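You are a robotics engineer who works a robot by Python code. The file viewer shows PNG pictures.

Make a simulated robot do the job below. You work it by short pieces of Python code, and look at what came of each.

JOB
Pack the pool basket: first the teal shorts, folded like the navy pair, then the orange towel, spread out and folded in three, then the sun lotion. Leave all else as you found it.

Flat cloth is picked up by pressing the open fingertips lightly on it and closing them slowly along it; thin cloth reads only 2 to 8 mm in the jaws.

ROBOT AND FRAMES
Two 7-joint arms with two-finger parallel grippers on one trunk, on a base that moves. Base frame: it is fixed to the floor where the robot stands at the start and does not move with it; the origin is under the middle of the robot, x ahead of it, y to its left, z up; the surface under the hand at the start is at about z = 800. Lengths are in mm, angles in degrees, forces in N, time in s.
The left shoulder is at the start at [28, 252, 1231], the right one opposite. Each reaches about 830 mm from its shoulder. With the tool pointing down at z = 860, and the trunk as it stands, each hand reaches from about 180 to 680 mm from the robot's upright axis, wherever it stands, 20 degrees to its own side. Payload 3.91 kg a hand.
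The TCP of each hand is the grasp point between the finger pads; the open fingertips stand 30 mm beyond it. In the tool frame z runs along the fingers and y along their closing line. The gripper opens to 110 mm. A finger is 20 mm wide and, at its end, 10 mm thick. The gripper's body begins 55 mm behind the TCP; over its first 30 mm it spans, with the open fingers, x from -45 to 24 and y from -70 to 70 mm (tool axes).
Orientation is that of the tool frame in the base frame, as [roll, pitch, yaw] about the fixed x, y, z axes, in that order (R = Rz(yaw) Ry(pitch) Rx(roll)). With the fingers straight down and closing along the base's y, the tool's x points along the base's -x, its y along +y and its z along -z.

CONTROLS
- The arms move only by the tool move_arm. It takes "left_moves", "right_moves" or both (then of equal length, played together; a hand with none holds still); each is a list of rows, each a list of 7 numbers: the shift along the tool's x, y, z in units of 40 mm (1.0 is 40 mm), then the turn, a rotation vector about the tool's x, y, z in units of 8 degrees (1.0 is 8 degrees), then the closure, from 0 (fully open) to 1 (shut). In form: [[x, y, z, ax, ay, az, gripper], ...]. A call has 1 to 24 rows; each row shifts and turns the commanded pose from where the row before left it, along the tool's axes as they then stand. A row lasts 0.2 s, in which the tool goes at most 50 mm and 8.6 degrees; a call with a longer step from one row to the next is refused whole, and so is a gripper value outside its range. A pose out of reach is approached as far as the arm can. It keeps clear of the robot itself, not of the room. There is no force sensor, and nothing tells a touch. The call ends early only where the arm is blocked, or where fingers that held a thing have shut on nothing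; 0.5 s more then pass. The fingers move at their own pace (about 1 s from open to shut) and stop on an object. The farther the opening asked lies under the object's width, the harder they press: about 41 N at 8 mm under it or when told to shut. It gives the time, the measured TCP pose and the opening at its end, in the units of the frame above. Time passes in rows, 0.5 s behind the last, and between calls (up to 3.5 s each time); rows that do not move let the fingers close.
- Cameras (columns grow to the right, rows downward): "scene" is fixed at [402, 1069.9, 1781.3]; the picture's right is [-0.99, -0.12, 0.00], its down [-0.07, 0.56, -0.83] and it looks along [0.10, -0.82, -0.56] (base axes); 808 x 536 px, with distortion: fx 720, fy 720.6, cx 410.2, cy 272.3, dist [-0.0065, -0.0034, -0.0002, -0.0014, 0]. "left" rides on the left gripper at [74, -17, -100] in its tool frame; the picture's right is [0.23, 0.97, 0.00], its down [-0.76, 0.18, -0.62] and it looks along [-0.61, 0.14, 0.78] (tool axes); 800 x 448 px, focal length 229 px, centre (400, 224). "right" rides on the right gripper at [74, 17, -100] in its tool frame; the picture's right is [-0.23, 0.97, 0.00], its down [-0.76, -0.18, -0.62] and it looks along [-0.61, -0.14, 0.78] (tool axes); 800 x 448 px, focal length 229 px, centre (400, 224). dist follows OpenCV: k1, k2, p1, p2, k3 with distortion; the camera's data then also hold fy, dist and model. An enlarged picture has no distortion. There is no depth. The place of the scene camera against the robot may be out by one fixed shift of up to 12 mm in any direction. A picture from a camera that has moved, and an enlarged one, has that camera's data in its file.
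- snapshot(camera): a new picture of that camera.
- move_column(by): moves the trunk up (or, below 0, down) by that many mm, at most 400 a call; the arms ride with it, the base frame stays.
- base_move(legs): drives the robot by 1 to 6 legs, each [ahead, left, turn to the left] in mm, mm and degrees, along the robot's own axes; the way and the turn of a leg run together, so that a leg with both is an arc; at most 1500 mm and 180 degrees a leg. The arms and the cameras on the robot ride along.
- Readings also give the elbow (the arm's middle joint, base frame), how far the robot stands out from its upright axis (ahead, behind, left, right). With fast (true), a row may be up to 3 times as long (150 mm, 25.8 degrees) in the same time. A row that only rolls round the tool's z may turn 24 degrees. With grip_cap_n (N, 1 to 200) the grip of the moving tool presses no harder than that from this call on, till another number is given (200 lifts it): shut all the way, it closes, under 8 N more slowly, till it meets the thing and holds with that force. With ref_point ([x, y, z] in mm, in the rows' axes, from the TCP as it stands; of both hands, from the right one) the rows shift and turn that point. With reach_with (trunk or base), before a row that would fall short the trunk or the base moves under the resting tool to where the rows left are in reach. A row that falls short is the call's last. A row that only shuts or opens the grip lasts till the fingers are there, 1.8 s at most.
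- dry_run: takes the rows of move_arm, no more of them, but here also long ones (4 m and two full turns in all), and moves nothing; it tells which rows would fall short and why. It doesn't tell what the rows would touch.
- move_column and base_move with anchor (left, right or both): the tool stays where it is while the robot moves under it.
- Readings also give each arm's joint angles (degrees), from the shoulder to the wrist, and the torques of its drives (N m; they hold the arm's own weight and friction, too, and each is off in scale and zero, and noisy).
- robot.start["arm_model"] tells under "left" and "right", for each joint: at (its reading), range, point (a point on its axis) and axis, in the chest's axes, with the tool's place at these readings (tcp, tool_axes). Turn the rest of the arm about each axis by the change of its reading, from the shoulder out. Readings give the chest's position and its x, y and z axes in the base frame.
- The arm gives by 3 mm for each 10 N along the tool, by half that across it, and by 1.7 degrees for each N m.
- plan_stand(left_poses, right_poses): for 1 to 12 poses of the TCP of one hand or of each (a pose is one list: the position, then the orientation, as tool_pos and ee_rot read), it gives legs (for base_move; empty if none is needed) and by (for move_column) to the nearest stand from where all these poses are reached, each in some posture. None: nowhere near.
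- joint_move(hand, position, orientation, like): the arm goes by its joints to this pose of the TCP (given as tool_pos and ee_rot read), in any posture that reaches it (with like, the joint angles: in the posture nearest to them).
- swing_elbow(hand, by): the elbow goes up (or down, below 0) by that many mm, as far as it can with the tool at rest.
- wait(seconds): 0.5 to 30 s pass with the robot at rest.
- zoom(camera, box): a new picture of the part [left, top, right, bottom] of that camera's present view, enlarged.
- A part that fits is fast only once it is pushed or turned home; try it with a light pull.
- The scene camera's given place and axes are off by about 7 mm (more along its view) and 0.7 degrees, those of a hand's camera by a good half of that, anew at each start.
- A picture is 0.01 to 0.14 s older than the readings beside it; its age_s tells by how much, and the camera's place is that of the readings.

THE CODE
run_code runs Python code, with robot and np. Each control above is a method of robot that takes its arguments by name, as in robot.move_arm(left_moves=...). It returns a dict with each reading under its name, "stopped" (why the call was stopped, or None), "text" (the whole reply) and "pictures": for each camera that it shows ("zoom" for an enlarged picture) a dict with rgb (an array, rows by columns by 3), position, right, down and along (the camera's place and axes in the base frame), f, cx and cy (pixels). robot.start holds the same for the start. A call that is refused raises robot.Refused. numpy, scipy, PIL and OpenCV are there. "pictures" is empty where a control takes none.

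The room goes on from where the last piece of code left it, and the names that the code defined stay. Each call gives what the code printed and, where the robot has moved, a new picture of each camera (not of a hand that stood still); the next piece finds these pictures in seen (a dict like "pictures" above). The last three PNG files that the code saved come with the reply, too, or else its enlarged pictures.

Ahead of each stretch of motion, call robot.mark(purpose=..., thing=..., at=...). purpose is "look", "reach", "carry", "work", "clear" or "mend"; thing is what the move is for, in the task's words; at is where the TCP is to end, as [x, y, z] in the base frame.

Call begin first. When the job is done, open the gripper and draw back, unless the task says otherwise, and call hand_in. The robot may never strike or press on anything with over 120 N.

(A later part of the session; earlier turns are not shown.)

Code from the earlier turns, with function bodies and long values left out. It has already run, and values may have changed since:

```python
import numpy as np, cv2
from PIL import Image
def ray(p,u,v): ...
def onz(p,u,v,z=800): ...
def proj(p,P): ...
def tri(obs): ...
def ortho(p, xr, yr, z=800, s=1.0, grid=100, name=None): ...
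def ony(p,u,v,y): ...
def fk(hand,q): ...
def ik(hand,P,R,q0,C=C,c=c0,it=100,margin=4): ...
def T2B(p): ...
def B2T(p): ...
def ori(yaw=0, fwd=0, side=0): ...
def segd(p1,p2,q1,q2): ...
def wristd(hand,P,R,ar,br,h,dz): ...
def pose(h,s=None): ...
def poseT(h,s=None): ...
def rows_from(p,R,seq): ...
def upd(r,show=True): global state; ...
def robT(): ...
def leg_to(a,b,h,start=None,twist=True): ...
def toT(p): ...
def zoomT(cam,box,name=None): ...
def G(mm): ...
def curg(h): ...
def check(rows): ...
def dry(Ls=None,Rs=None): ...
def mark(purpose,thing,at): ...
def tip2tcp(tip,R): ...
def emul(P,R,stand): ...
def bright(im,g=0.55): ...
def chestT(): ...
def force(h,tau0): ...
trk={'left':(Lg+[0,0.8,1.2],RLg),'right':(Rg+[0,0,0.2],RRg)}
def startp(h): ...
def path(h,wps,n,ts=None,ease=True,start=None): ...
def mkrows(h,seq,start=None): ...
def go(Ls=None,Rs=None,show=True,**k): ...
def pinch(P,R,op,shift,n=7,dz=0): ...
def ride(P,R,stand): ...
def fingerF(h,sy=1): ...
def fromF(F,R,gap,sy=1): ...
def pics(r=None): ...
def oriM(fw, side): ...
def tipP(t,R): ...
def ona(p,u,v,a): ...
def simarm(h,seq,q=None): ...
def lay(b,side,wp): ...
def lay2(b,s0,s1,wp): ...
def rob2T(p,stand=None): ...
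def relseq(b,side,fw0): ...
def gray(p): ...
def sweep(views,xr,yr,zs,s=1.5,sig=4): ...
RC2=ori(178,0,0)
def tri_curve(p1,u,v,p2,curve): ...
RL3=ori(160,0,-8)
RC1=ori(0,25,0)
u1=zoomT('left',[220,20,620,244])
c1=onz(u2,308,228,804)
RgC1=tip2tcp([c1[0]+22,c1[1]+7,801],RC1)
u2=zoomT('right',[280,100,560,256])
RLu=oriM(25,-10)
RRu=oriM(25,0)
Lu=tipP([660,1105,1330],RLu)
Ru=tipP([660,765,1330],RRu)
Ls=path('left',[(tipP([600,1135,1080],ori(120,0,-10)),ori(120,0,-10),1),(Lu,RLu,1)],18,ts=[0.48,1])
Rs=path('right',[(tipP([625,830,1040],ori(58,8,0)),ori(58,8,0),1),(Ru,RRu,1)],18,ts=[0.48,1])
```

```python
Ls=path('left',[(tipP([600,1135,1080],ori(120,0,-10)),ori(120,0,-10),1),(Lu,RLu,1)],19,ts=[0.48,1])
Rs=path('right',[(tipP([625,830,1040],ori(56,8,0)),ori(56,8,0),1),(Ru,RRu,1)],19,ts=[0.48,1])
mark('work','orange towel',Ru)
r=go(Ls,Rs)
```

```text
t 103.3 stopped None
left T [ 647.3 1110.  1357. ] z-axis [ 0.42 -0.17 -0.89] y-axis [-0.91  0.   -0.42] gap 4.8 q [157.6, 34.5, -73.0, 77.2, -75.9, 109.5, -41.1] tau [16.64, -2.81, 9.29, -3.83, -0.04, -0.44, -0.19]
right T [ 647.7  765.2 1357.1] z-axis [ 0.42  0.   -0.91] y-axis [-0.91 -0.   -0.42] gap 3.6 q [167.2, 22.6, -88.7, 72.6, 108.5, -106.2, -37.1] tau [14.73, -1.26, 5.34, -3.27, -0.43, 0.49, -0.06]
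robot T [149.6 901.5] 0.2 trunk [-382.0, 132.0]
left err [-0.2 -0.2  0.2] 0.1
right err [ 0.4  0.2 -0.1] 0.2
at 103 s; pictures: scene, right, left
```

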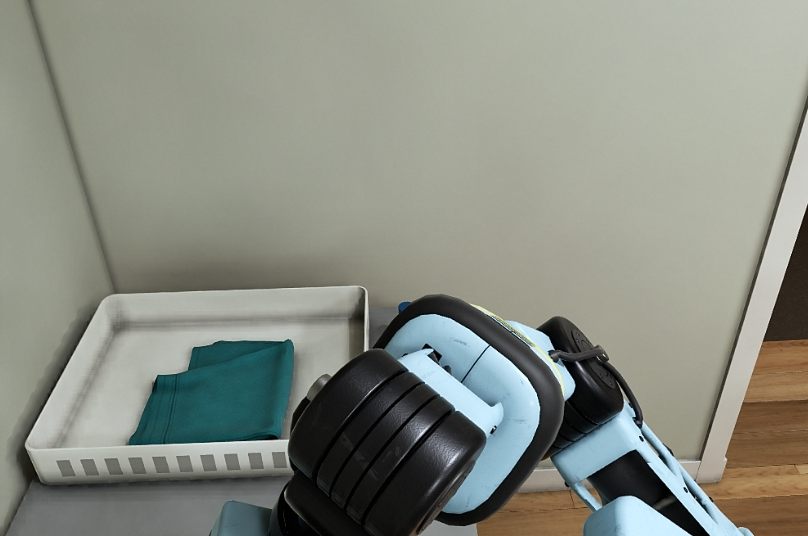

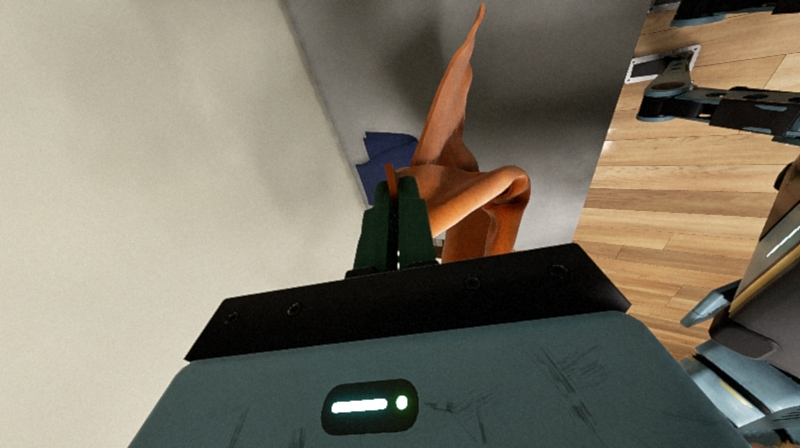

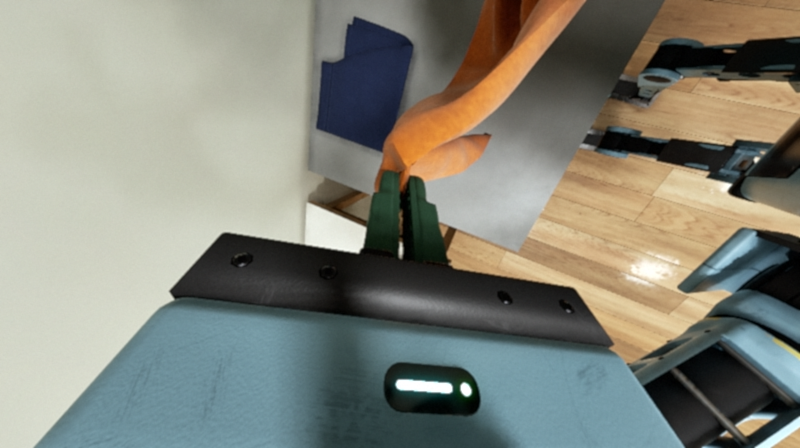

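```python
P15=pics()
v1=zoomT('left',[330,0,650,200]); Image.fromarray(bright(v1['rgb'],0.8)).save('a.png')
v2=zoomT('right',[350,130,570,270]); Image.fromarray(bright(v2['rgb'],0.65)).save('b.png')
v3=zoomT('right',[330,0,620,190]); Image.fromarray(bright(v3['rgb'],0.65)).save('c.png')
for nm,p,u,v in [('R bottom corner',P15['right'],483,4),('L bottom corner',P15['left'],491,134)]:
    print(nm,[onz(p,u,v,z).round() for z in (800,850,900,950)])
```

```text
R bottom corner [array([698., 674., 800.]), array([689., 676., 850.]), array([681., 677., 900.]), array([672., 678., 950.])]
L bottom corner [array([ 634., 1077.,  800.]), array([ 632., 1075.,  850.]), array([ 631., 1074.,  900.]), array([ 630., 1072.,  950.])]
at 108 s; pictures: a.png, b.png, c.png
```

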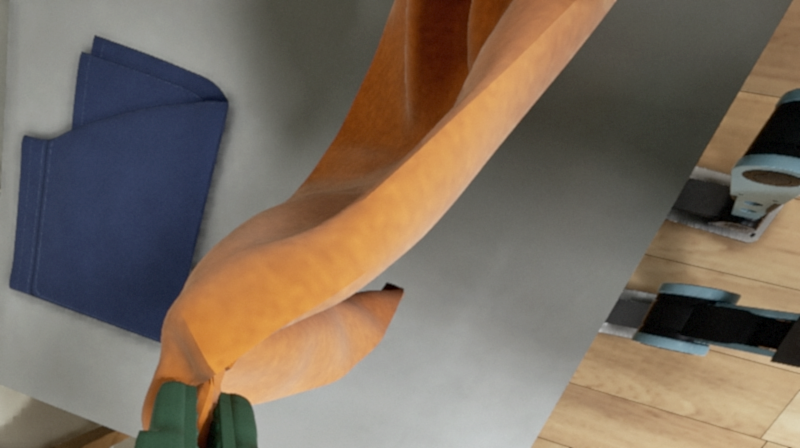

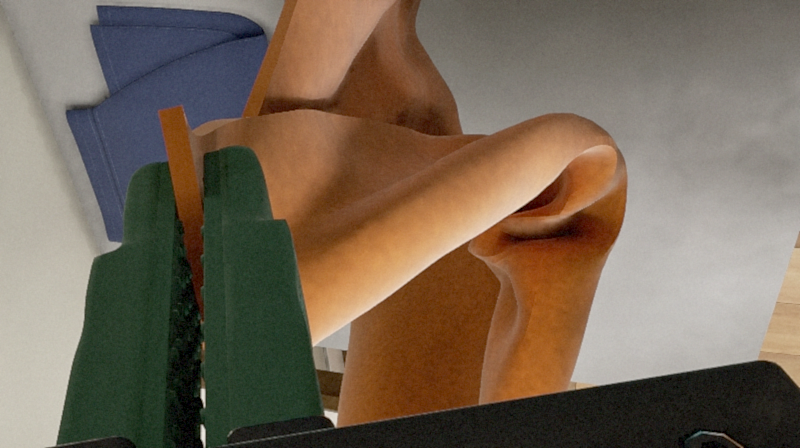

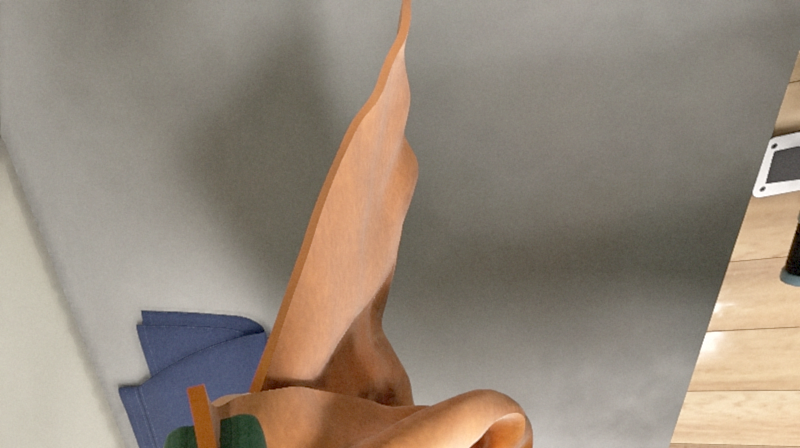

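```python
Lu=tipP([660,1140,1330],RLu); Ru=tipP([660,670,1330],RRu)
Ls=path('left',[(Lu,RLu,1)],6); Rs=path('right',[(Ru,RRu,1)],6)
mark('work','orange towel',Ru)
r=go(Ls,Rs)
v1=zoomT('left',[330,0,650,200]); Image.fromarray(bright(v1['rgb'],0.8)).save('a.png')
v2=zoomT('right',[300,0,620,270]); Image.fromarray(bright(v2['rgb'],0.65)).save('b.png')
```

```text
t 109.7 stopped None
left T [ 647.7 1144.7 1356.3] z-axis [ 0.42 -0.17 -0.89] y-axis [-0.91 -0.   -0.42] gap 4.8 q [157.4, 38.2, -72.5, 77.0, -76.4, 110.8, -44.7] tau [16.66, -4.1, 8.54, -3.33, -0.08, -0.46, -0.14]
right T [ 647.4  669.9 1356.8] z-axis [ 0.42  0.   -0.91] y-axis [-0.91 -0.   -0.42] gap 3.6 q [167.4, 34.5, -88.7, 76.6, 106.6, -108.7, -44.9] tau [14.89, -3.91, 6.19, -2.45, -0.4, 0.23, -0.11]
robot T [149.7 901.4] 0.2 trunk [-382.0, 132.0]
left err [ 0.1 -0.5 -0.5] 0.1
right err [ 0.1 -0.1 -0.4] 0.2
at 110 s; pictures: scene, right, left, a.png, b.png
```

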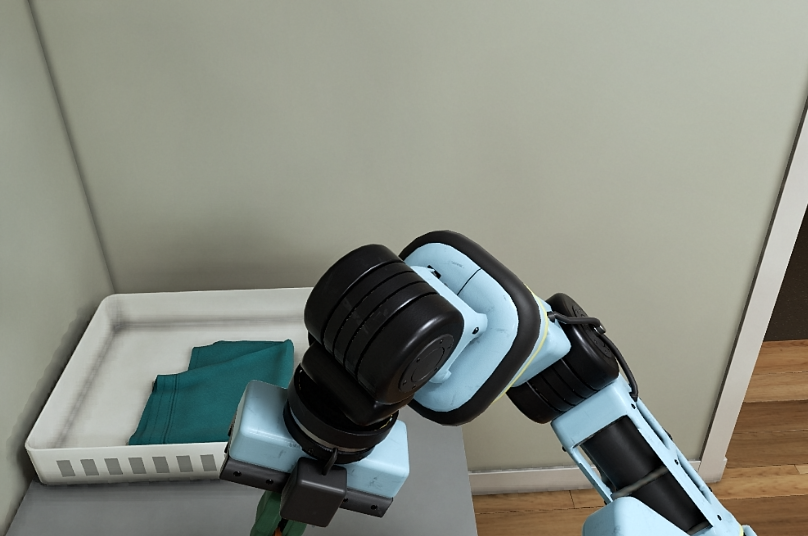

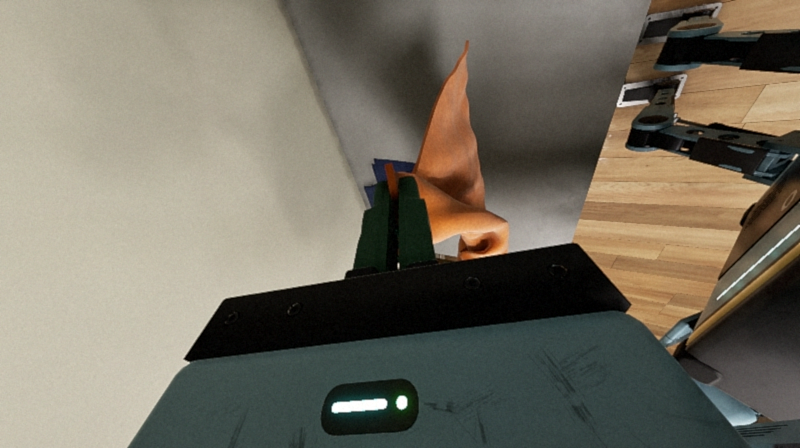

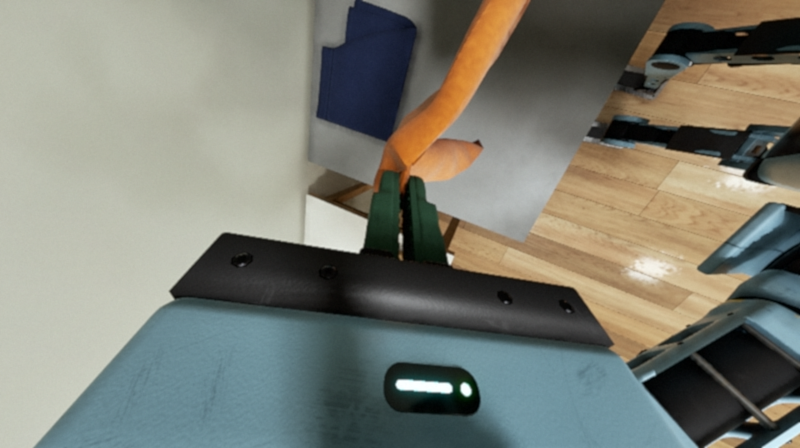

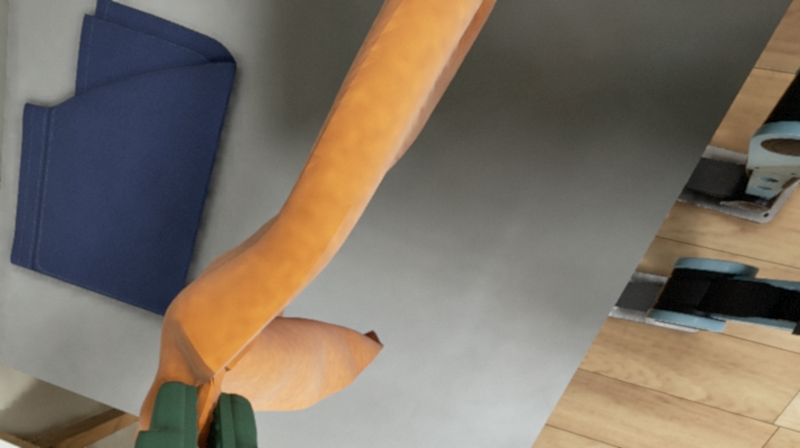

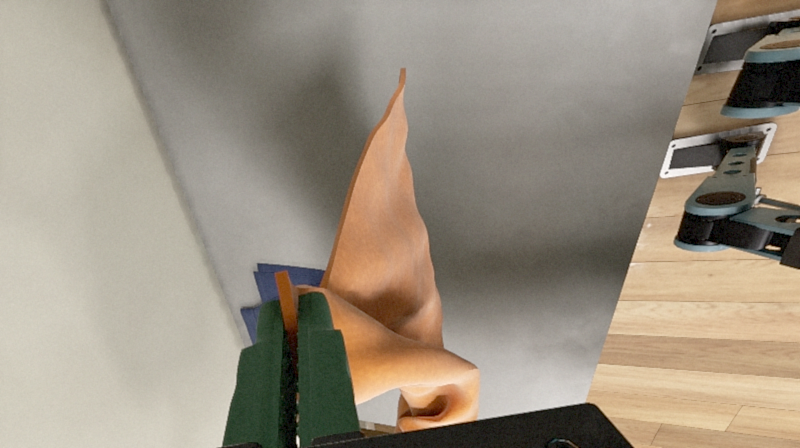

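```python
P16=pics()
Lu=tipP([660,1160,1330],RLu); Ru=tipP([660,630,1330],RRu)
Ls=path('left',[(Lu,RLu,1)],4); Rs=path('right',[(Ru,RRu,1)],4)
mark('work','orange towel',Ru)
r=go(Ls,Rs)
v1=zoomT('left',[330,0,650,200]); Image.fromarray(bright(v1['rgb'],0.8)).save('a.png')
v2=zoomT('right',[300,0,620,270]); Image.fromarray(bright(v2['rgb'],0.65)).save('b.png')
v3=zoomT('scene',[200,420,400,536]); Image.fromarray(bright(v3['rgb'],0.65)).save('c.png')
```

```text
t 111.9 stopped None
left T [ 648.  1164.6 1356. ] z-axis [ 0.42 -0.17 -0.89] y-axis [-0.91 -0.   -0.42] gap 4.8 q [157.2, 40.0, -72.3, 76.6, -76.8, 111.6, -47.1] tau [16.29, -3.75, 8.66, -3.34, -0.16, -0.43, -0.18]
right T [ 647.9  630.6 1356.8] z-axis [ 0.42  0.   -0.91] y-axis [-0.91 -0.   -0.42] gap 3.6 q [168.0, 38.7, -89.8, 76.5, 105.9, -109.3, -49.3] tau [13.67, -4.82, 5.85, -3.53, -0.28, 0.2, 0.02]
robot T [149.7 901.4] 0.2 trunk [-382.0, 132.0]
left err [ 0.5 -0.6 -0.8] 0.1
right err [ 0.6  0.6 -0.4] 0.2
at 113 s; pictures: scene, right, left, a.png, b.png, c.png
```

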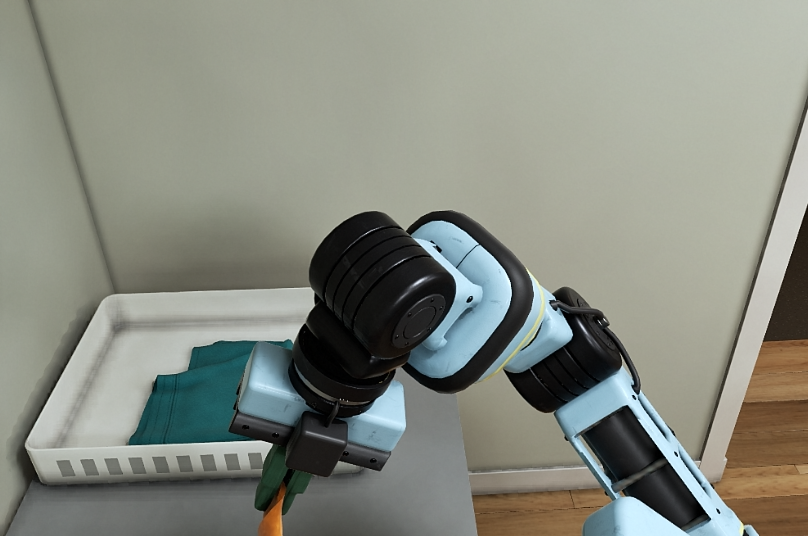

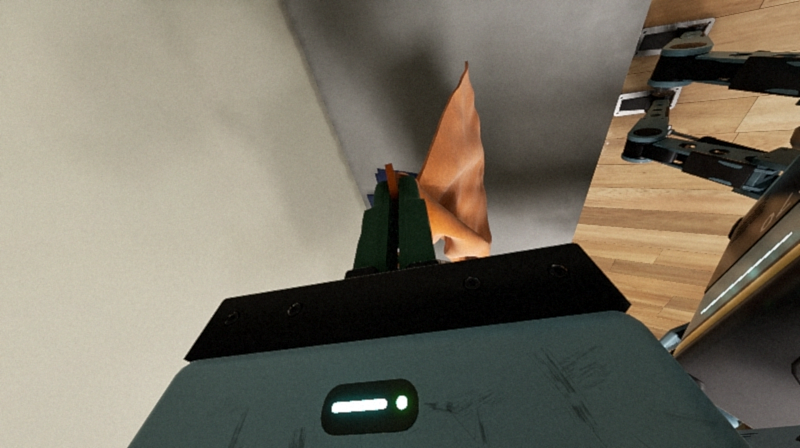

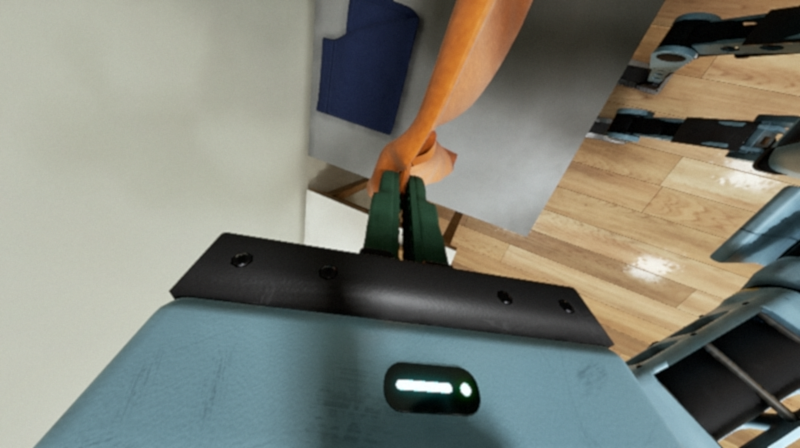

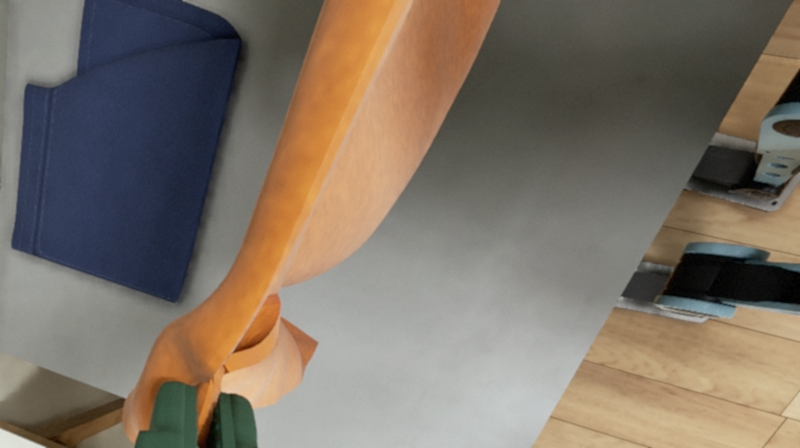

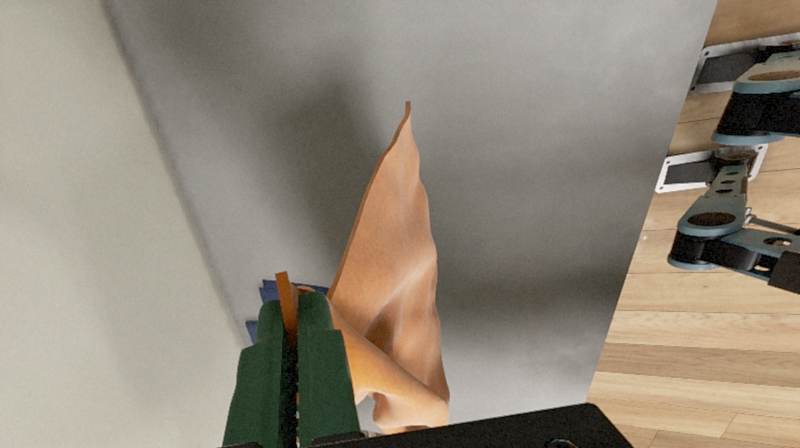

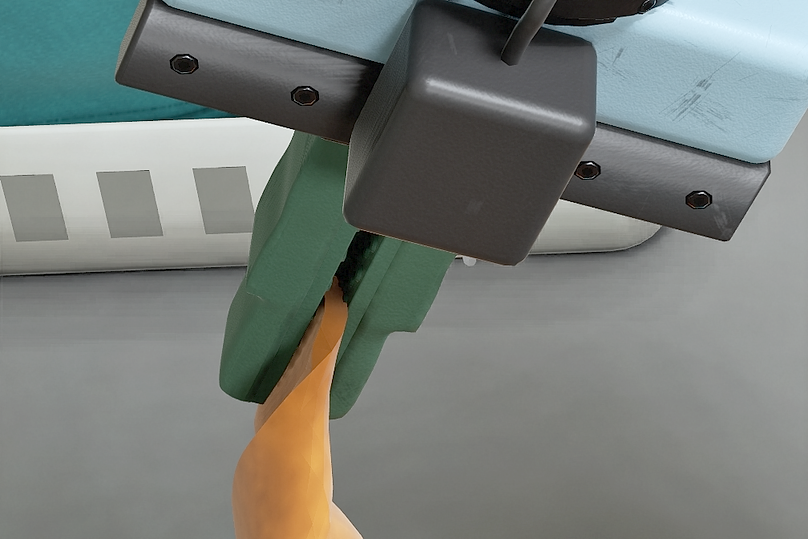

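```python
P17=pics()
im=P17['left']['rgb'].copy()
tL=poseT('left')[0]+25*poseT('left')[1][:,2]; tR=poseT('right')[0]+25*poseT('right')[1][:,2]
for sag,col in ((0,(255,0,0)),(40,(0,255,0)),(80,(0,0,255))):
    t=np.linspace(0,1,60)[:,None]; Pp=tL+(tR-tL)*t; Pp[:,2]-=4*sag*(t*(1-t))[:,0]
    q=proj(P17['left'],Pp); q=q[q[:,2]>5]
    cv2.polylines(im,[q[:,:2].astype(np.int32)],False,col,1)
Image.fromarray(cv2.resize(im[:260,250:650],None,fx=2,fy=2)).save('a.png')
print(P17['left']['position'],P17['right']['position'])
print('R bottom',[onz(P17['right'],467,62,z).round() for z in (800,850,900,950,1000)])
print('L bottom',[onz(P17['left'],457,154,z).round() for z in (800,850,900,950,1000)])
print('bottom edge in R',[[onz(P17['right'],u,v,z).round() for z in (880,940)] for u,v in [(481,120),(487,200),(491,245)]])
```

```text
[ 617.11 1110.22 1464.1 ] [ 589.88  557.54 1440.3 ]
R bottom [array([732., 630., 800.]), array([721., 625., 850.]), array([710., 619., 900.]), array([699., 613., 950.]), array([ 688.,  608., 1000.])]
L bottom [array([ 699., 1201.,  800.]), array([ 692., 1194.,  850.]), array([ 686., 1187.,  900.]), array([ 680., 1180.,  950.]), array([ 674., 1173., 1000.])]
bottom edge in R [[array([689., 736., 880.]), array([678., 717., 940.])], [array([675., 954., 880.]), array([666., 911., 940.])], [array([ 662., 1130.,  880.]), array([ 654., 1069.,  940.])]]
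at 113 s; pictures: a.png
```

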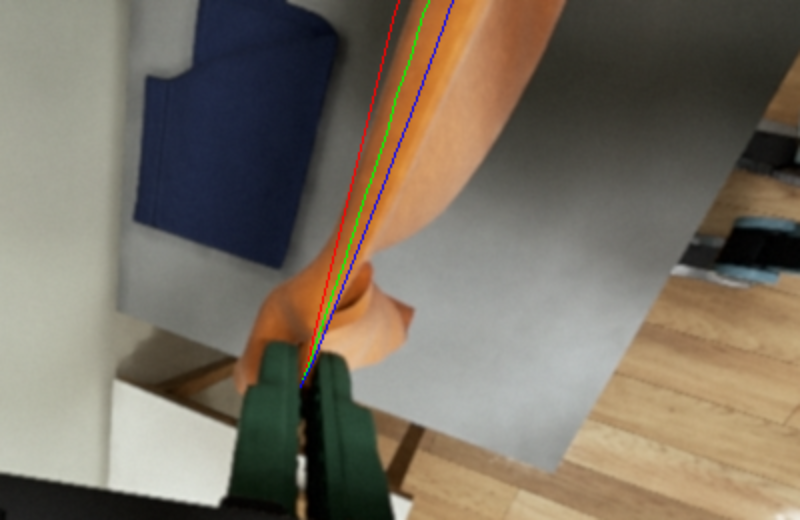

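```python
stand=(185,552,0)
mark('carry','orange towel',ride(*poseT('right'),stand)[0])
trk.clear()
r=upd(robot.base_move(legs=[leg_to(*stand)]))
v3=zoomT('scene',[130,300,400,536]); Image.fromarray(bright(v3['rgb'],0.75)).save('c.png')
```

```text
t 117.3 stopped None
left T [ 682.9  795.1 1355.8] z-axis [ 0.42 -0.17 -0.89] y-axis [-0.91  0.   -0.42] gap 4.8 q [157.2, 40.0, -72.3, 76.6, -76.8, 111.6, -47.0] tau [16.58, -4.39, 8.65, -3.31, -0.11, -0.47, -0.16]
right T [ 681.8  261.  1356.8] z-axis [ 0.42  0.   -0.91] y-axis [-0.91  0.   -0.42] gap 3.6 q [168.0, 38.7, -89.8, 76.5, 105.9, -109.3, -49.3] tau [14.91, -4.04, 5.52, -2.23, -0.33, 0.11, -0.14]
robot T [185.4 534.5] 0.0 trunk [-382.0, 132.0]
at 118 s; pictures: scene, right, left, c.png
```

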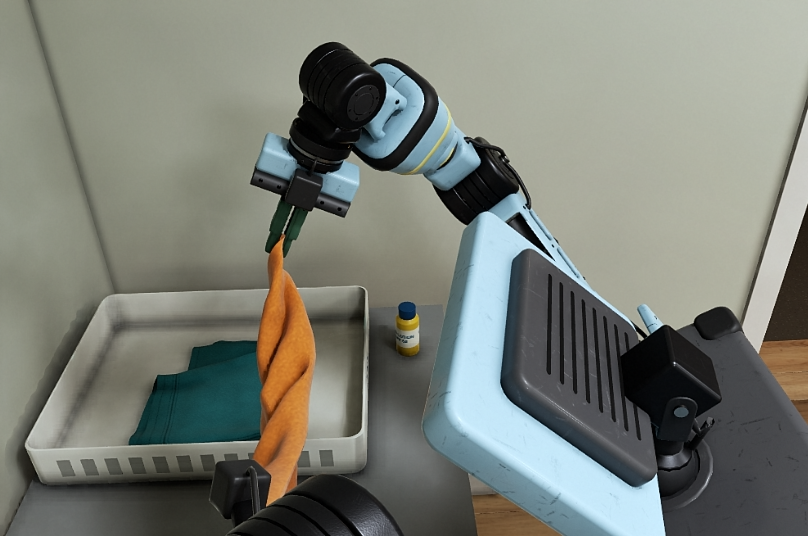

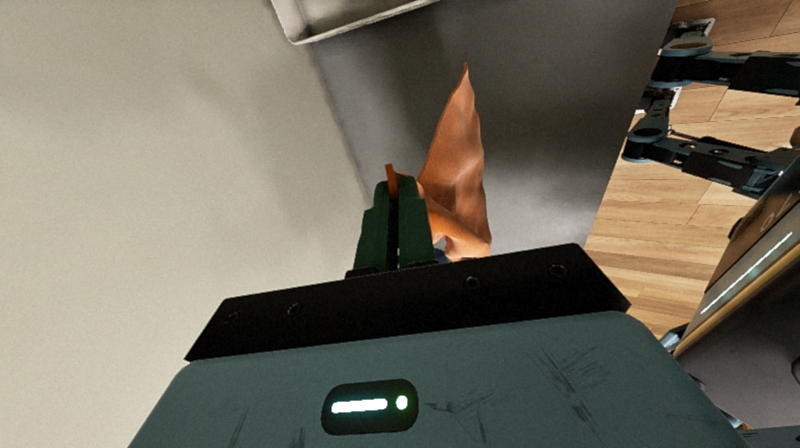

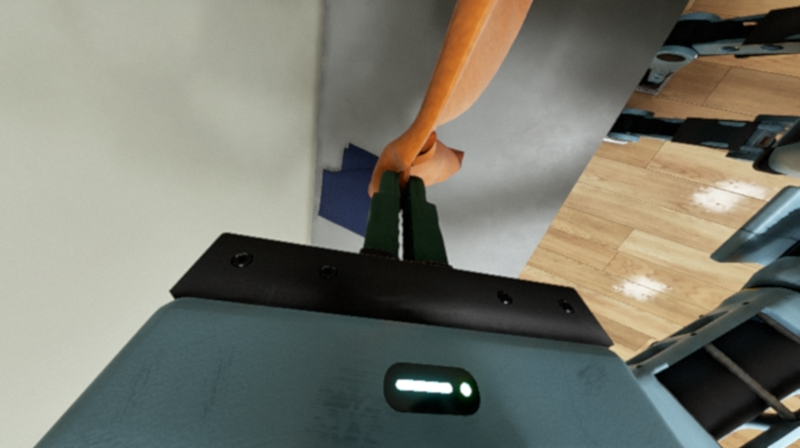

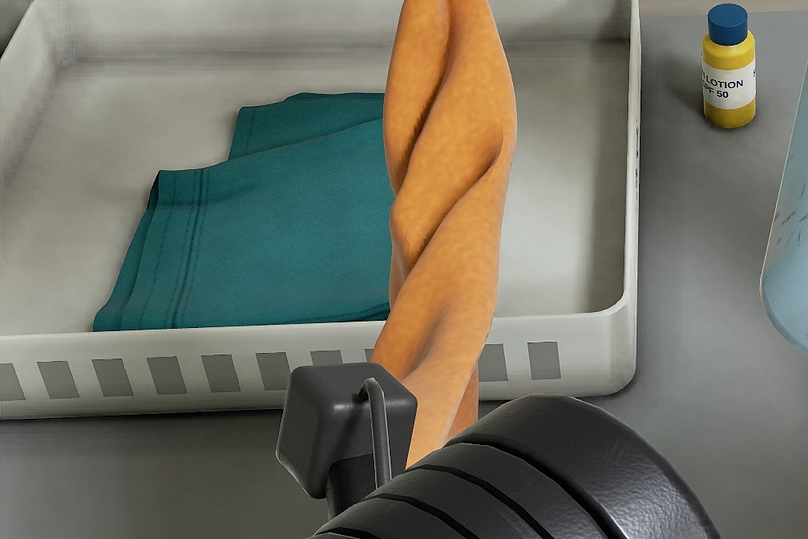

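```python
P18=pics()
w1=zoomT('scene',[200,225,380,345]); Image.fromarray(bright(w1['rgb'],0.8)).save('a.png')
w2=zoomT('scene',[180,320,400,500]); Image.fromarray(bright(w2['rgb'],0.8)).save('b.png')
w3=zoomT('right',[390,165,530,270]); Image.fromarray(bright(w3['rgb'],0.7)).save('c.png')
```

```text
at 121 s; pictures: a.png, b.png, c.png
```

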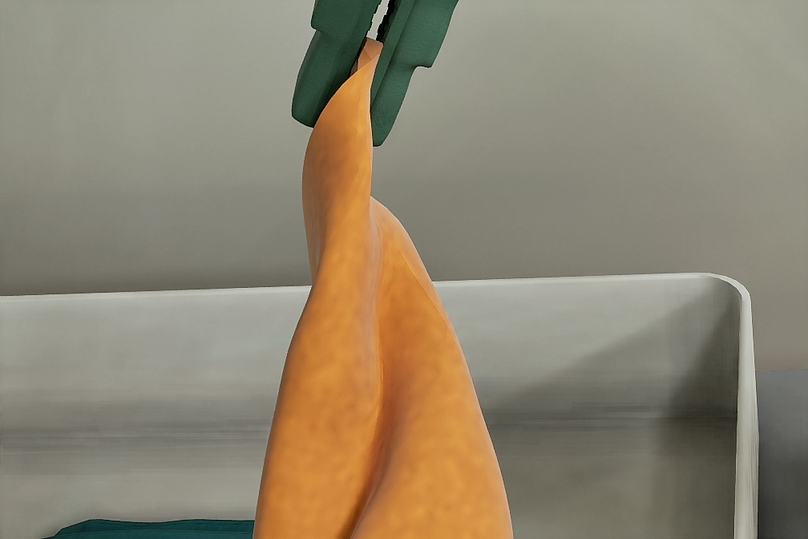

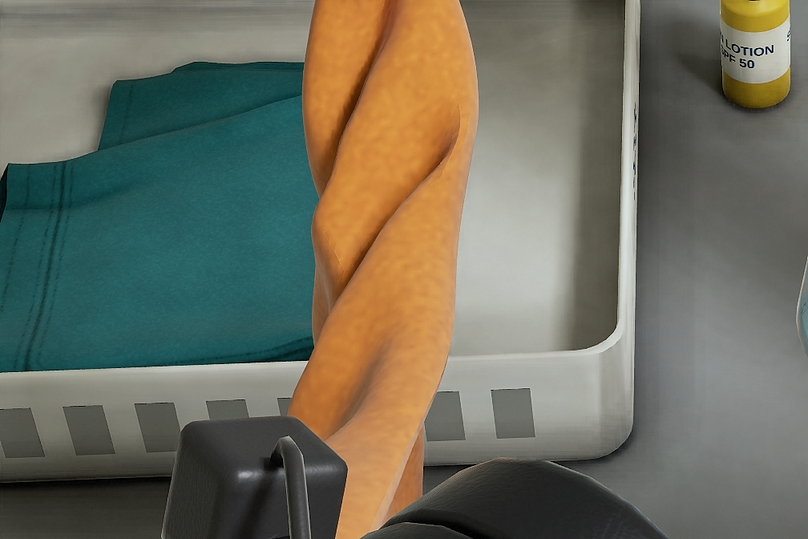

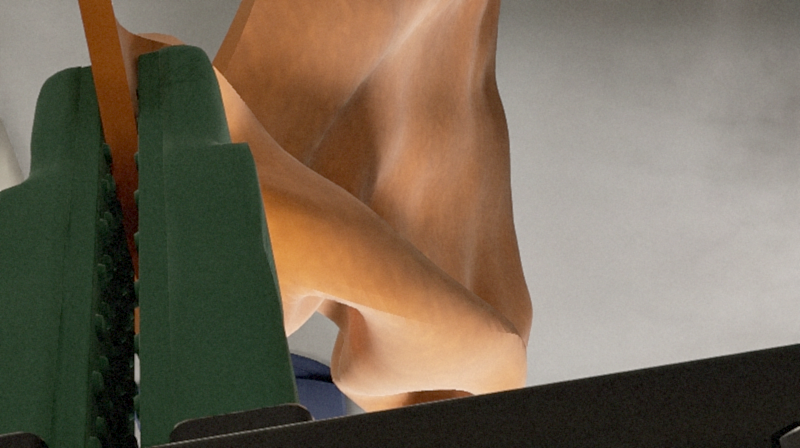

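```python
Sc=P18['scene']
sil=[(283,265),(290,274),(300,295),(310,320),(316,345),(313,375),(309,405),(306,435),(298,462),(290,490)]
for u,v in [(491,247),(470,230),(450,214),(435,200),(422,185)]:
    print('R',(u,v),tri_curve(P18['right'],u,v,Sc,sil))
for u,v in [(496,0),(475,45),(455,88),(437,125)]:
    print('L',(u,v),tri_curve(P18['left'],u,v,Sc,sil))
print('tips',[poseT(h)[0]+25*poseT(h)[1][:,2] for h in ('left','right')])
print('scene check of right tips',proj(Sc,poseT('right')[0]+30*poseT('right')[1][:,2]))
```

```text
R (491, 247) (array([ 647.,  372., 1263.]), 0.1)
R (470, 230) (array([ 661.,  329., 1288.]), 0.1)
R (450, 214) (array([ 673.,  303., 1300.]), 0.0)
R (435, 200) (array([ 681.,  286., 1306.]), 0.0)
R (422, 185) (array([ 689.,  272., 1306.]), 0.4)
L (496, 0) (array([ 610.,  809., 1663.]), 9.3)
L (475, 45) (array([ 612.,  781., 1644.]), 6.5)
L (455, 88) (array([ 614.,  755., 1627.]), 4.0)
L (437, 125) (array([ 615.,  733., 1612.]), 1.8)
tips [array([ 693.32,  790.77, 1333.48]), array([ 692.3 ,  261.03, 1334.12])]
scene check of right tips [276.81 243.27 851.12]
at 121 s; pictures: none, as the robot has not moved
```

```python
RLf=oriM(42,-8); RRf=oriM(42,0)
Lf=tipP([925,812,1250],RLf); Rf=tipP([925,252,1250],RRf)
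Ls=path('left',[(Lf,RLf,1)],10); Rs=path('right',[(Rf,RRf,1)],10)
A=[(tipP([a,812,z],oriM(fw,-8)),oriM(fw,-8),1) for a,z,fw in [(935,1190,42),(760,1000,30),(580,850,10),(495,812,0)]]
B=[(tipP([a,252,z],oriM(fw,0)),oriM(fw,0),1) for a,z,fw in [(935,1190,42),(760,1000,25),(580,850,0),(495,808,-15)]]
dry(Ls+A,Rs+B)
```

```text
{'left_moves': (np.float64(252.2), np.float64(20.0)), 'right_moves': (np.float64(249.7), np.float64(25.0))} every row is in reach
at 121 s; pictures: scene
```

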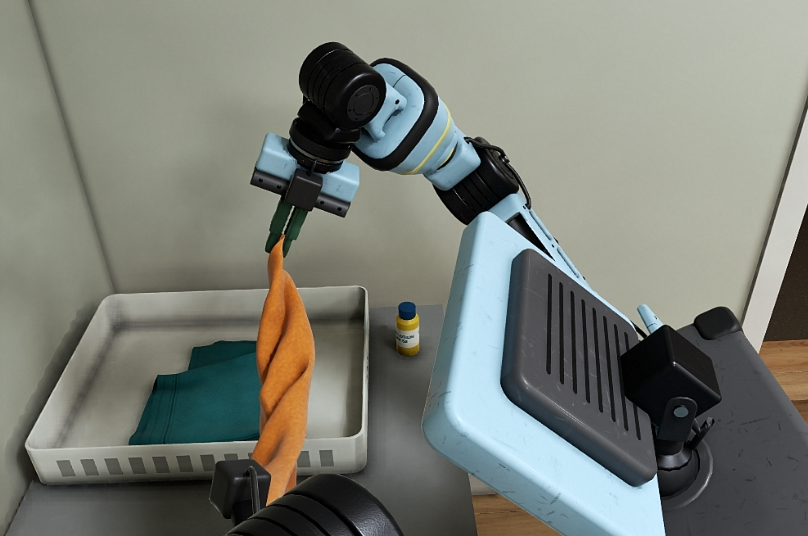

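```python
RLf=oriM(45,-8); RRf=oriM(45,0)
Lf=tipP([920,812,1295],RLf); Rf=tipP([920,252,1295],RRf)
Ls=path('left',[(Lf,RLf,1)],10); Rs=path('right',[(Rf,RRf,1)],10)
dry(Ls,Rs)
mark('work','orange towel',Rf)
r=go(Ls,Rs)
w2=zoomT('scene',[0,220,330,536]); Image.fromarray(bright(w2['rgb'],0.8)).save('b.png')
```

```text
{'left_moves': (np.float64(27.5), np.float64(2.5)), 'right_moves': (np.float64(27.5), np.float64(2.5))} every row is in reach
t 123.3 stopped None
left T [ 898.2  816.6 1316.9] z-axis [ 0.7  -0.15 -0.7 ] y-axis [-0.7   0.   -0.71] gap 3.9 q [146.0, 27.1, -76.0, 46.0, -97.3, 80.7, -73.2] tau [22.38, -2.52, 8.77, -0.99, -0.05, -1.0, -0.09]
right T [ 898.7  252.4 1316. ] z-axis [ 0.71  0.   -0.71] y-axis [-0.71 -0.   -0.71] gap 3.6 q [150.4, 25.1, -87.4, 46.8, 83.5, -79.8, -68.2] tau [20.32, -0.96, 5.61, -0.9, -0.6, 0.81, 0.03]
robot T [185.4 534.4] 0.0 trunk [-382.0, 132.0]
left err [-0.8  0.4  0.9] 0.5
right err [-0.1  0.4 -0.2] 0.2
at 124 s; pictures: scene, right, left, b.png
```

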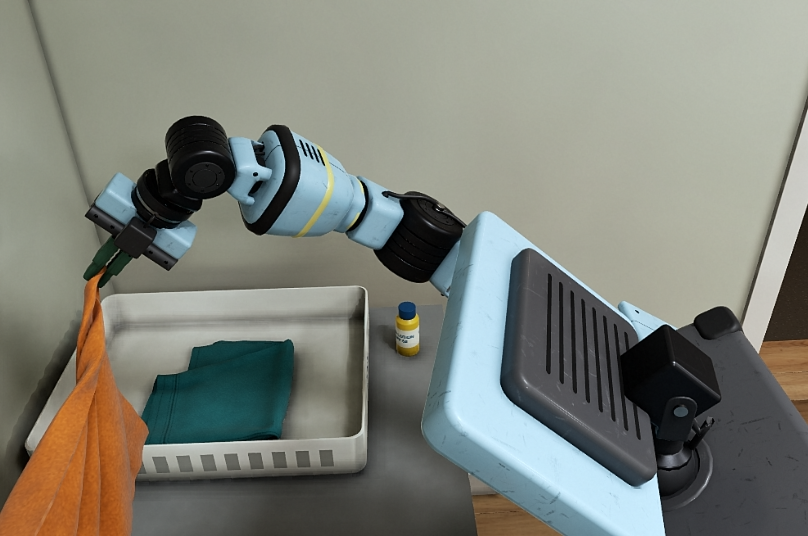

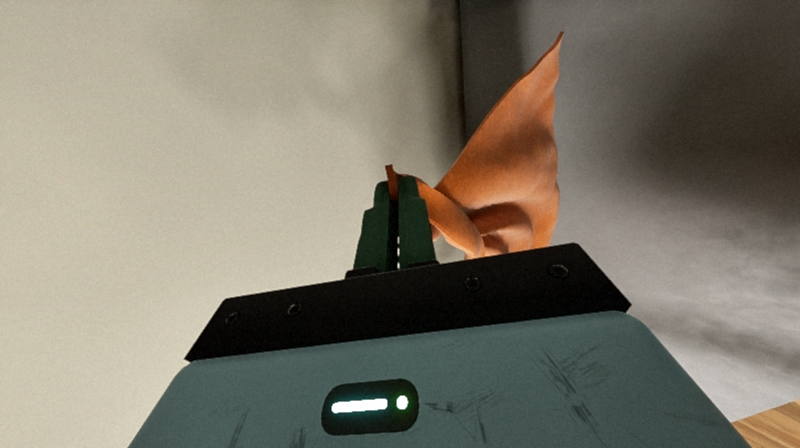

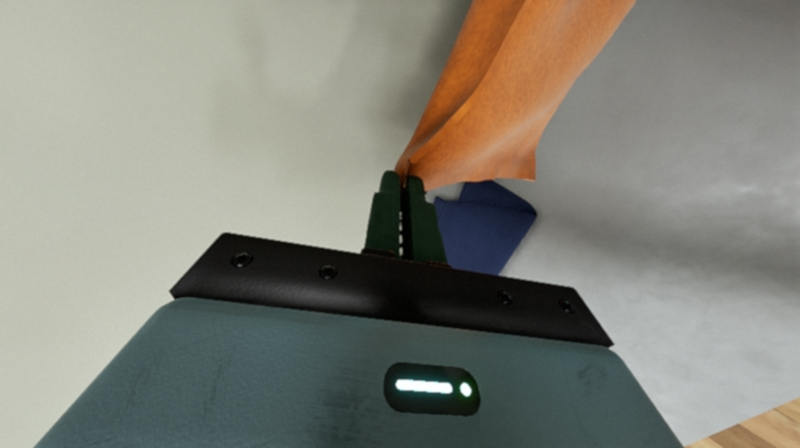

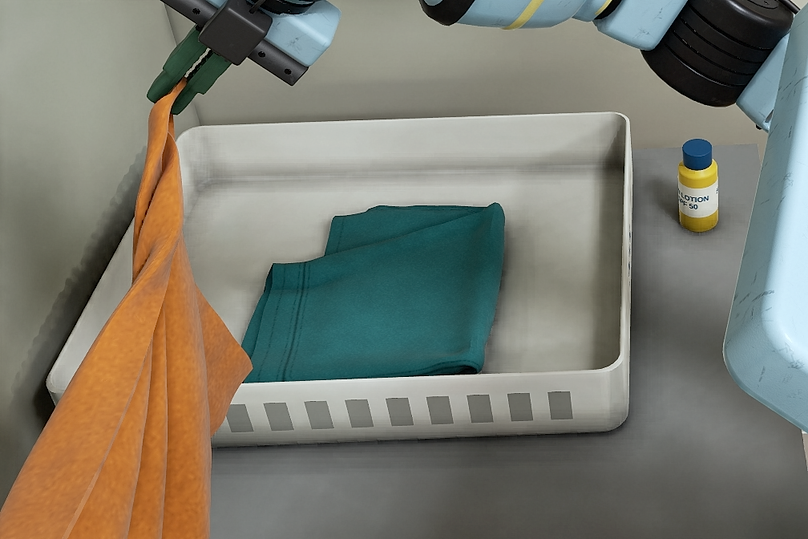

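```python
P19=pics()
w1=zoomT('left',[350,120,480,230]); Image.fromarray(bright(w1['rgb'],0.7)).save('a.png')
w3=zoomT('right',[370,140,590,270]); Image.fromarray(bright(w3['rgb'],0.7)).save('c.png')
w4=zoomT('scene',[30,255,170,400]); Image.fromarray(bright(w4['rgb'],0.8)).save('b.png')
print('bottom R',tri([(P19['right'],562,33),(w2,252,366)]))
print('L bottom',[onz(P19['left'],536,179,z).round() for z in (850,900,950)])
```

```text
bottom R (array([935.74, 216.69, 970.08]), [3.154381783634208, 3.154381783634488])
L bottom [array([924., 850., 850.]), array([916., 842., 900.]), array([908., 833., 950.])]
at 128 s; pictures: a.png, c.png, b.png
```

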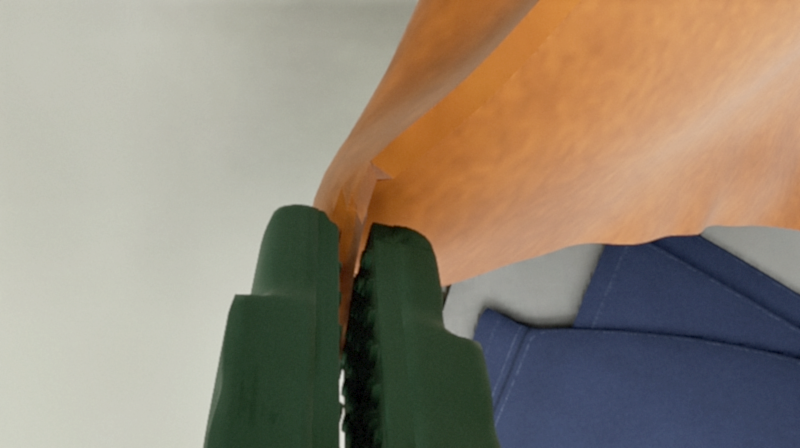

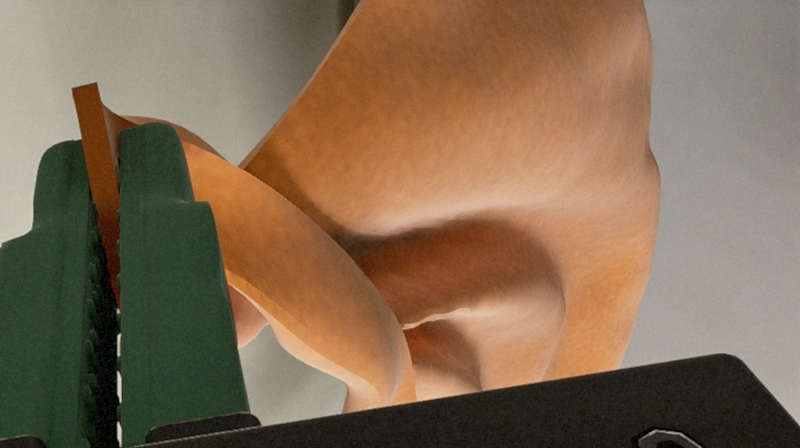

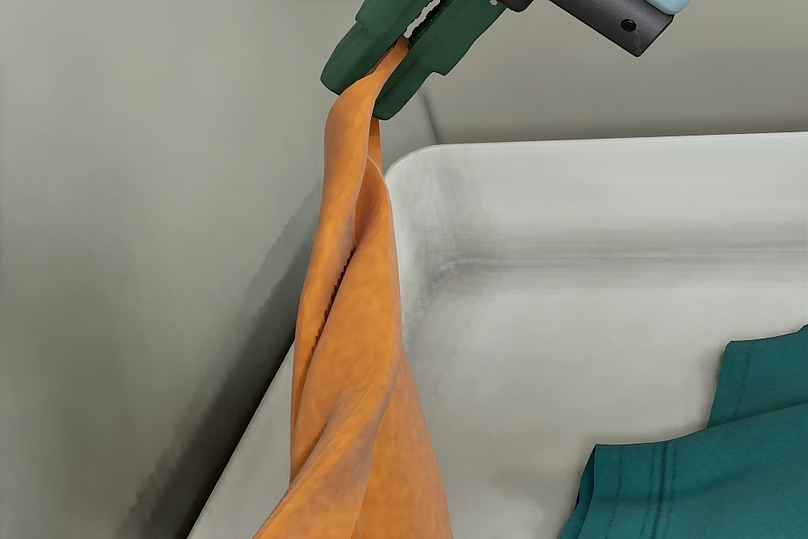

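```python
wl=[(922,1225,43),(880,1145,40),(740,990,30),(600,868,14),(530,830,6),(488,815,2)]
wr=[(922,1225,43),(880,1140,38),(740,985,24),(600,862,2),(530,825,-9),(488,810,-15)]
Ls=path('left',[(tipP([a,810,z],oriM(fw,-8)),oriM(fw,-8),1) for a,z,fw in wl],24)
Rs=path('right',[(tipP([a,254,z],oriM(fw,0)),oriM(fw,0),1) for a,z,fw in wr],24)
dry(Ls,Rs)
mark('work','orange towel',Rs[-1][0])
r=go(Ls,Rs)
```

```text
{'left_moves': (np.float64(34.8), np.float64(3.1)), 'right_moves': (np.float64(34.8), np.float64(4.2))} left hand would fall short: row 24 (row 24: joint 4 at its end (1 is at the shoulder); short by 13.0 mm and 1.0 degrees; the last pose is in reach with the trunk moved by 50.0 mm; with reach_with the robot looks for a place from which the rows are in reach)
t 133.7 stopped None
left T [499.8 815.3 848.5] z-axis [ 0.05 -0.14 -0.99] y-axis [-1.   -0.   -0.05] gap 3.6 q [107.8, 79.3, -98.7, 143.8, -106.1, 71.8, -24.3] tau [8.71, 0.6, 9.1, 0.09, 0.14, 0.03, -0.11]
right T [496.  253.7 839.4] z-axis [-0.26  0.   -0.97] y-axis [-0.97 -0.    0.26] gap 3.6 q [120.5, 65.8, -112.4, 133.6, 90.3, -80.3, -23.7] tau [9.92, 0.23, 5.98, 1.55, 0.34, -0.23, -0.12]
robot T [185.4 534.4] 0.0 trunk [-382.0, 132.0]
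left err [12.8  1.1  3.8] 0.9
right err [ 0.2 -0.3  0.4] 0.1
, 55.9, 1111.0]
left joints allow a turn about the tool's z of: [150.0, -190.0]
right joints allow a turn about the tool's z of: [190.0, -140.0]
trunk travel left (down, up): [-382.0, 132.0]
robot x, y, heading: [95.6, 557.5, 9.4]
stands out: [420.0, 300.0, 640.0, 610.0]
chest position: [145.2, 563.6, 1126.6]
chest axes: [[0.8673, 0.1432, -0.4767], [-0.1629, 0.9866, 0.0], [0.4703, 0.0776, 0.8791]]
at 134 s; pictures: scene, right, left
```

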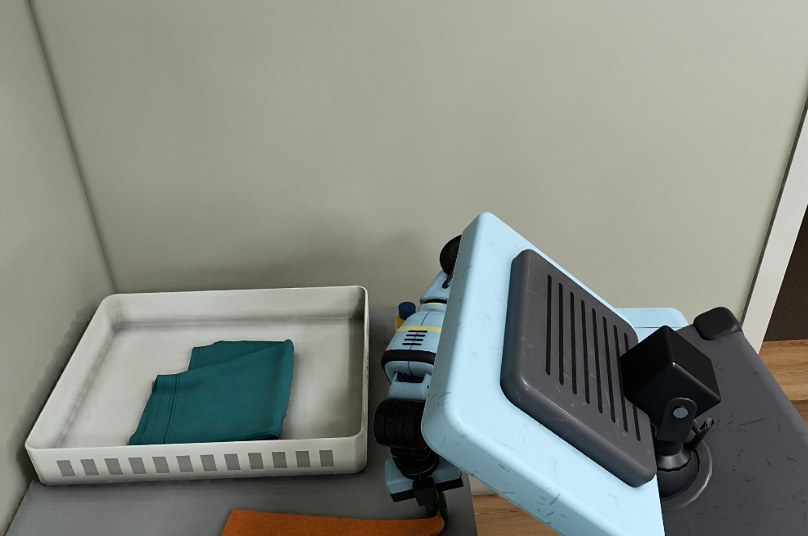

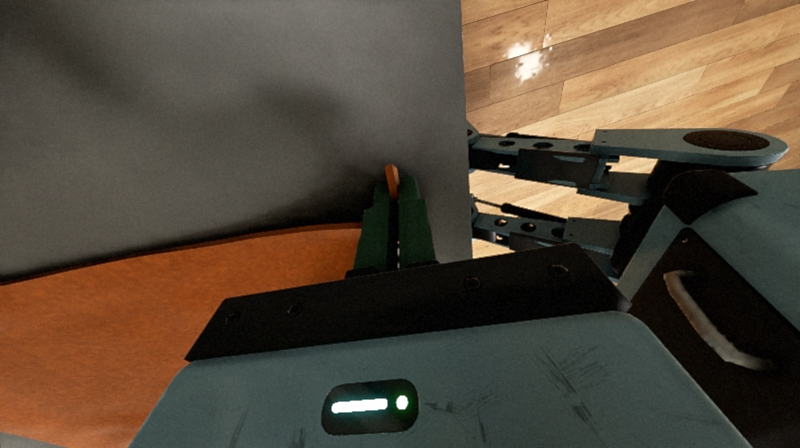

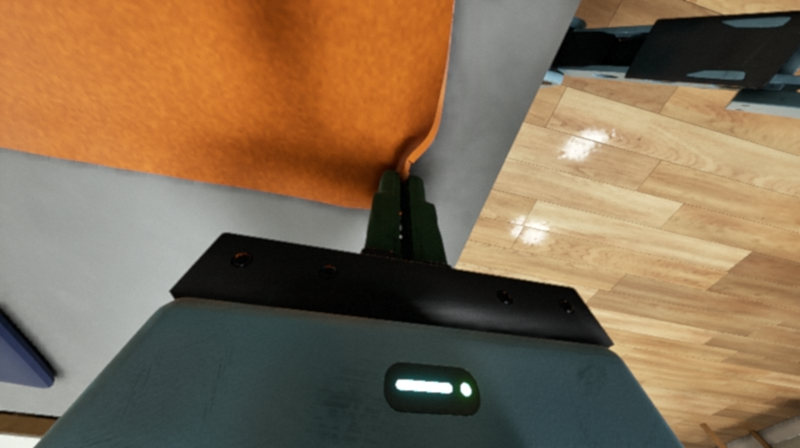

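```python
trk.pop('left',None)
pL,RL_=poseT('left'); pR,RR_=startp('right')
Ls=[(pL+[0,0,1],RL_,G(20)),(pL+[0,0,4],RL_,G(36)),(pL+[4,0,20],RL_,G(40))]
Rs=[(pR+[2,0,1],RR_,G(20)),(pR+[4,0,4],RR_,G(36)),(pR+[6,-2,20],RR_,G(40))]
Ls+=path('left',[([530,790,935],ori(68,-4,-6),G(42)),(rob2T([380,165,1040]),ori(0,-8,0),G(42))],15,ts=[0.3,1],start=Ls[-1])
Rs+=path('right',[([530,270,935],ori(68,-6,0),G(42)),(rob2T([470,-130,1070]),ori(0,0,0),G(42))],15,ts=[0.3,1],start=Rs[-1])
dry(Ls,Rs)
```

```text
{'left_moves': (np.float64(17.9), np.float64(8.1)), 'right_moves': (np.float64(26.5), np.float64(8.2))} every row is in reach
at 134 s; pictures: scene
```

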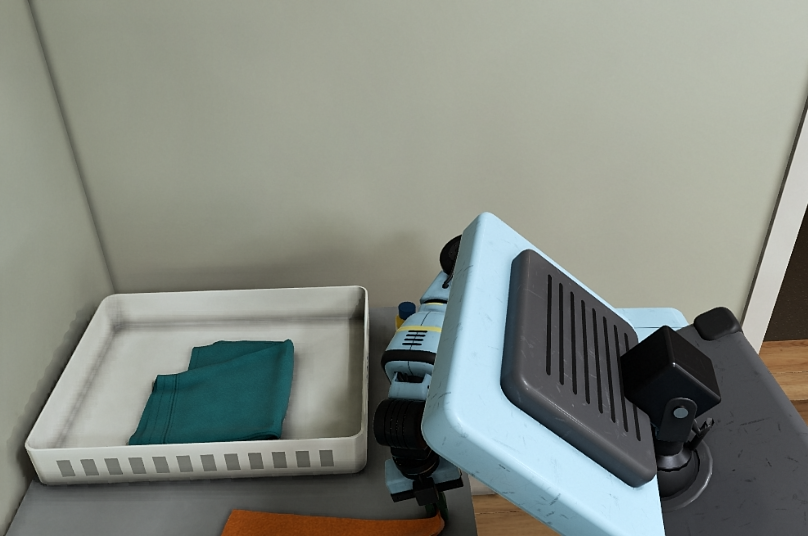

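```python
mark('clear','orange towel',Rs[-1][0])
r=go(Ls,Rs)
trk.clear()
```

```text
t 138.0 stopped None
left T [ 564.7  698.7 1039.8] z-axis [-0.14 -0.   -0.99] y-axis [-0.  1.  0.] gap 40.6 q [128.3, 43.3, -80.7, 121.5, -67.3, 101.0, -98.3] tau [16.17, -1.2, 11.6, -2.99, 0.24, 0.23, -0.13]
right T [ 655.6  404.8 1070.2] z-axis [ 0. -0. -1.] y-axis [-0.  1. -0.] gap 42.6 q [143.8, 32.4, -97.6, 103.2, 112.1, -91.2, 69.5] tau [16.51, -0.04, 8.12, -2.84, -0.03, -0.12, -0.06]
robot T [185.4 534.4] 0.0 trunk [-382.0, 132.0]
left err [-0.7 -0.7 -0.2] 0.1
right err [0.2 0.4 0.2] 0.1
at 138 s; pictures: scene, right, left
```

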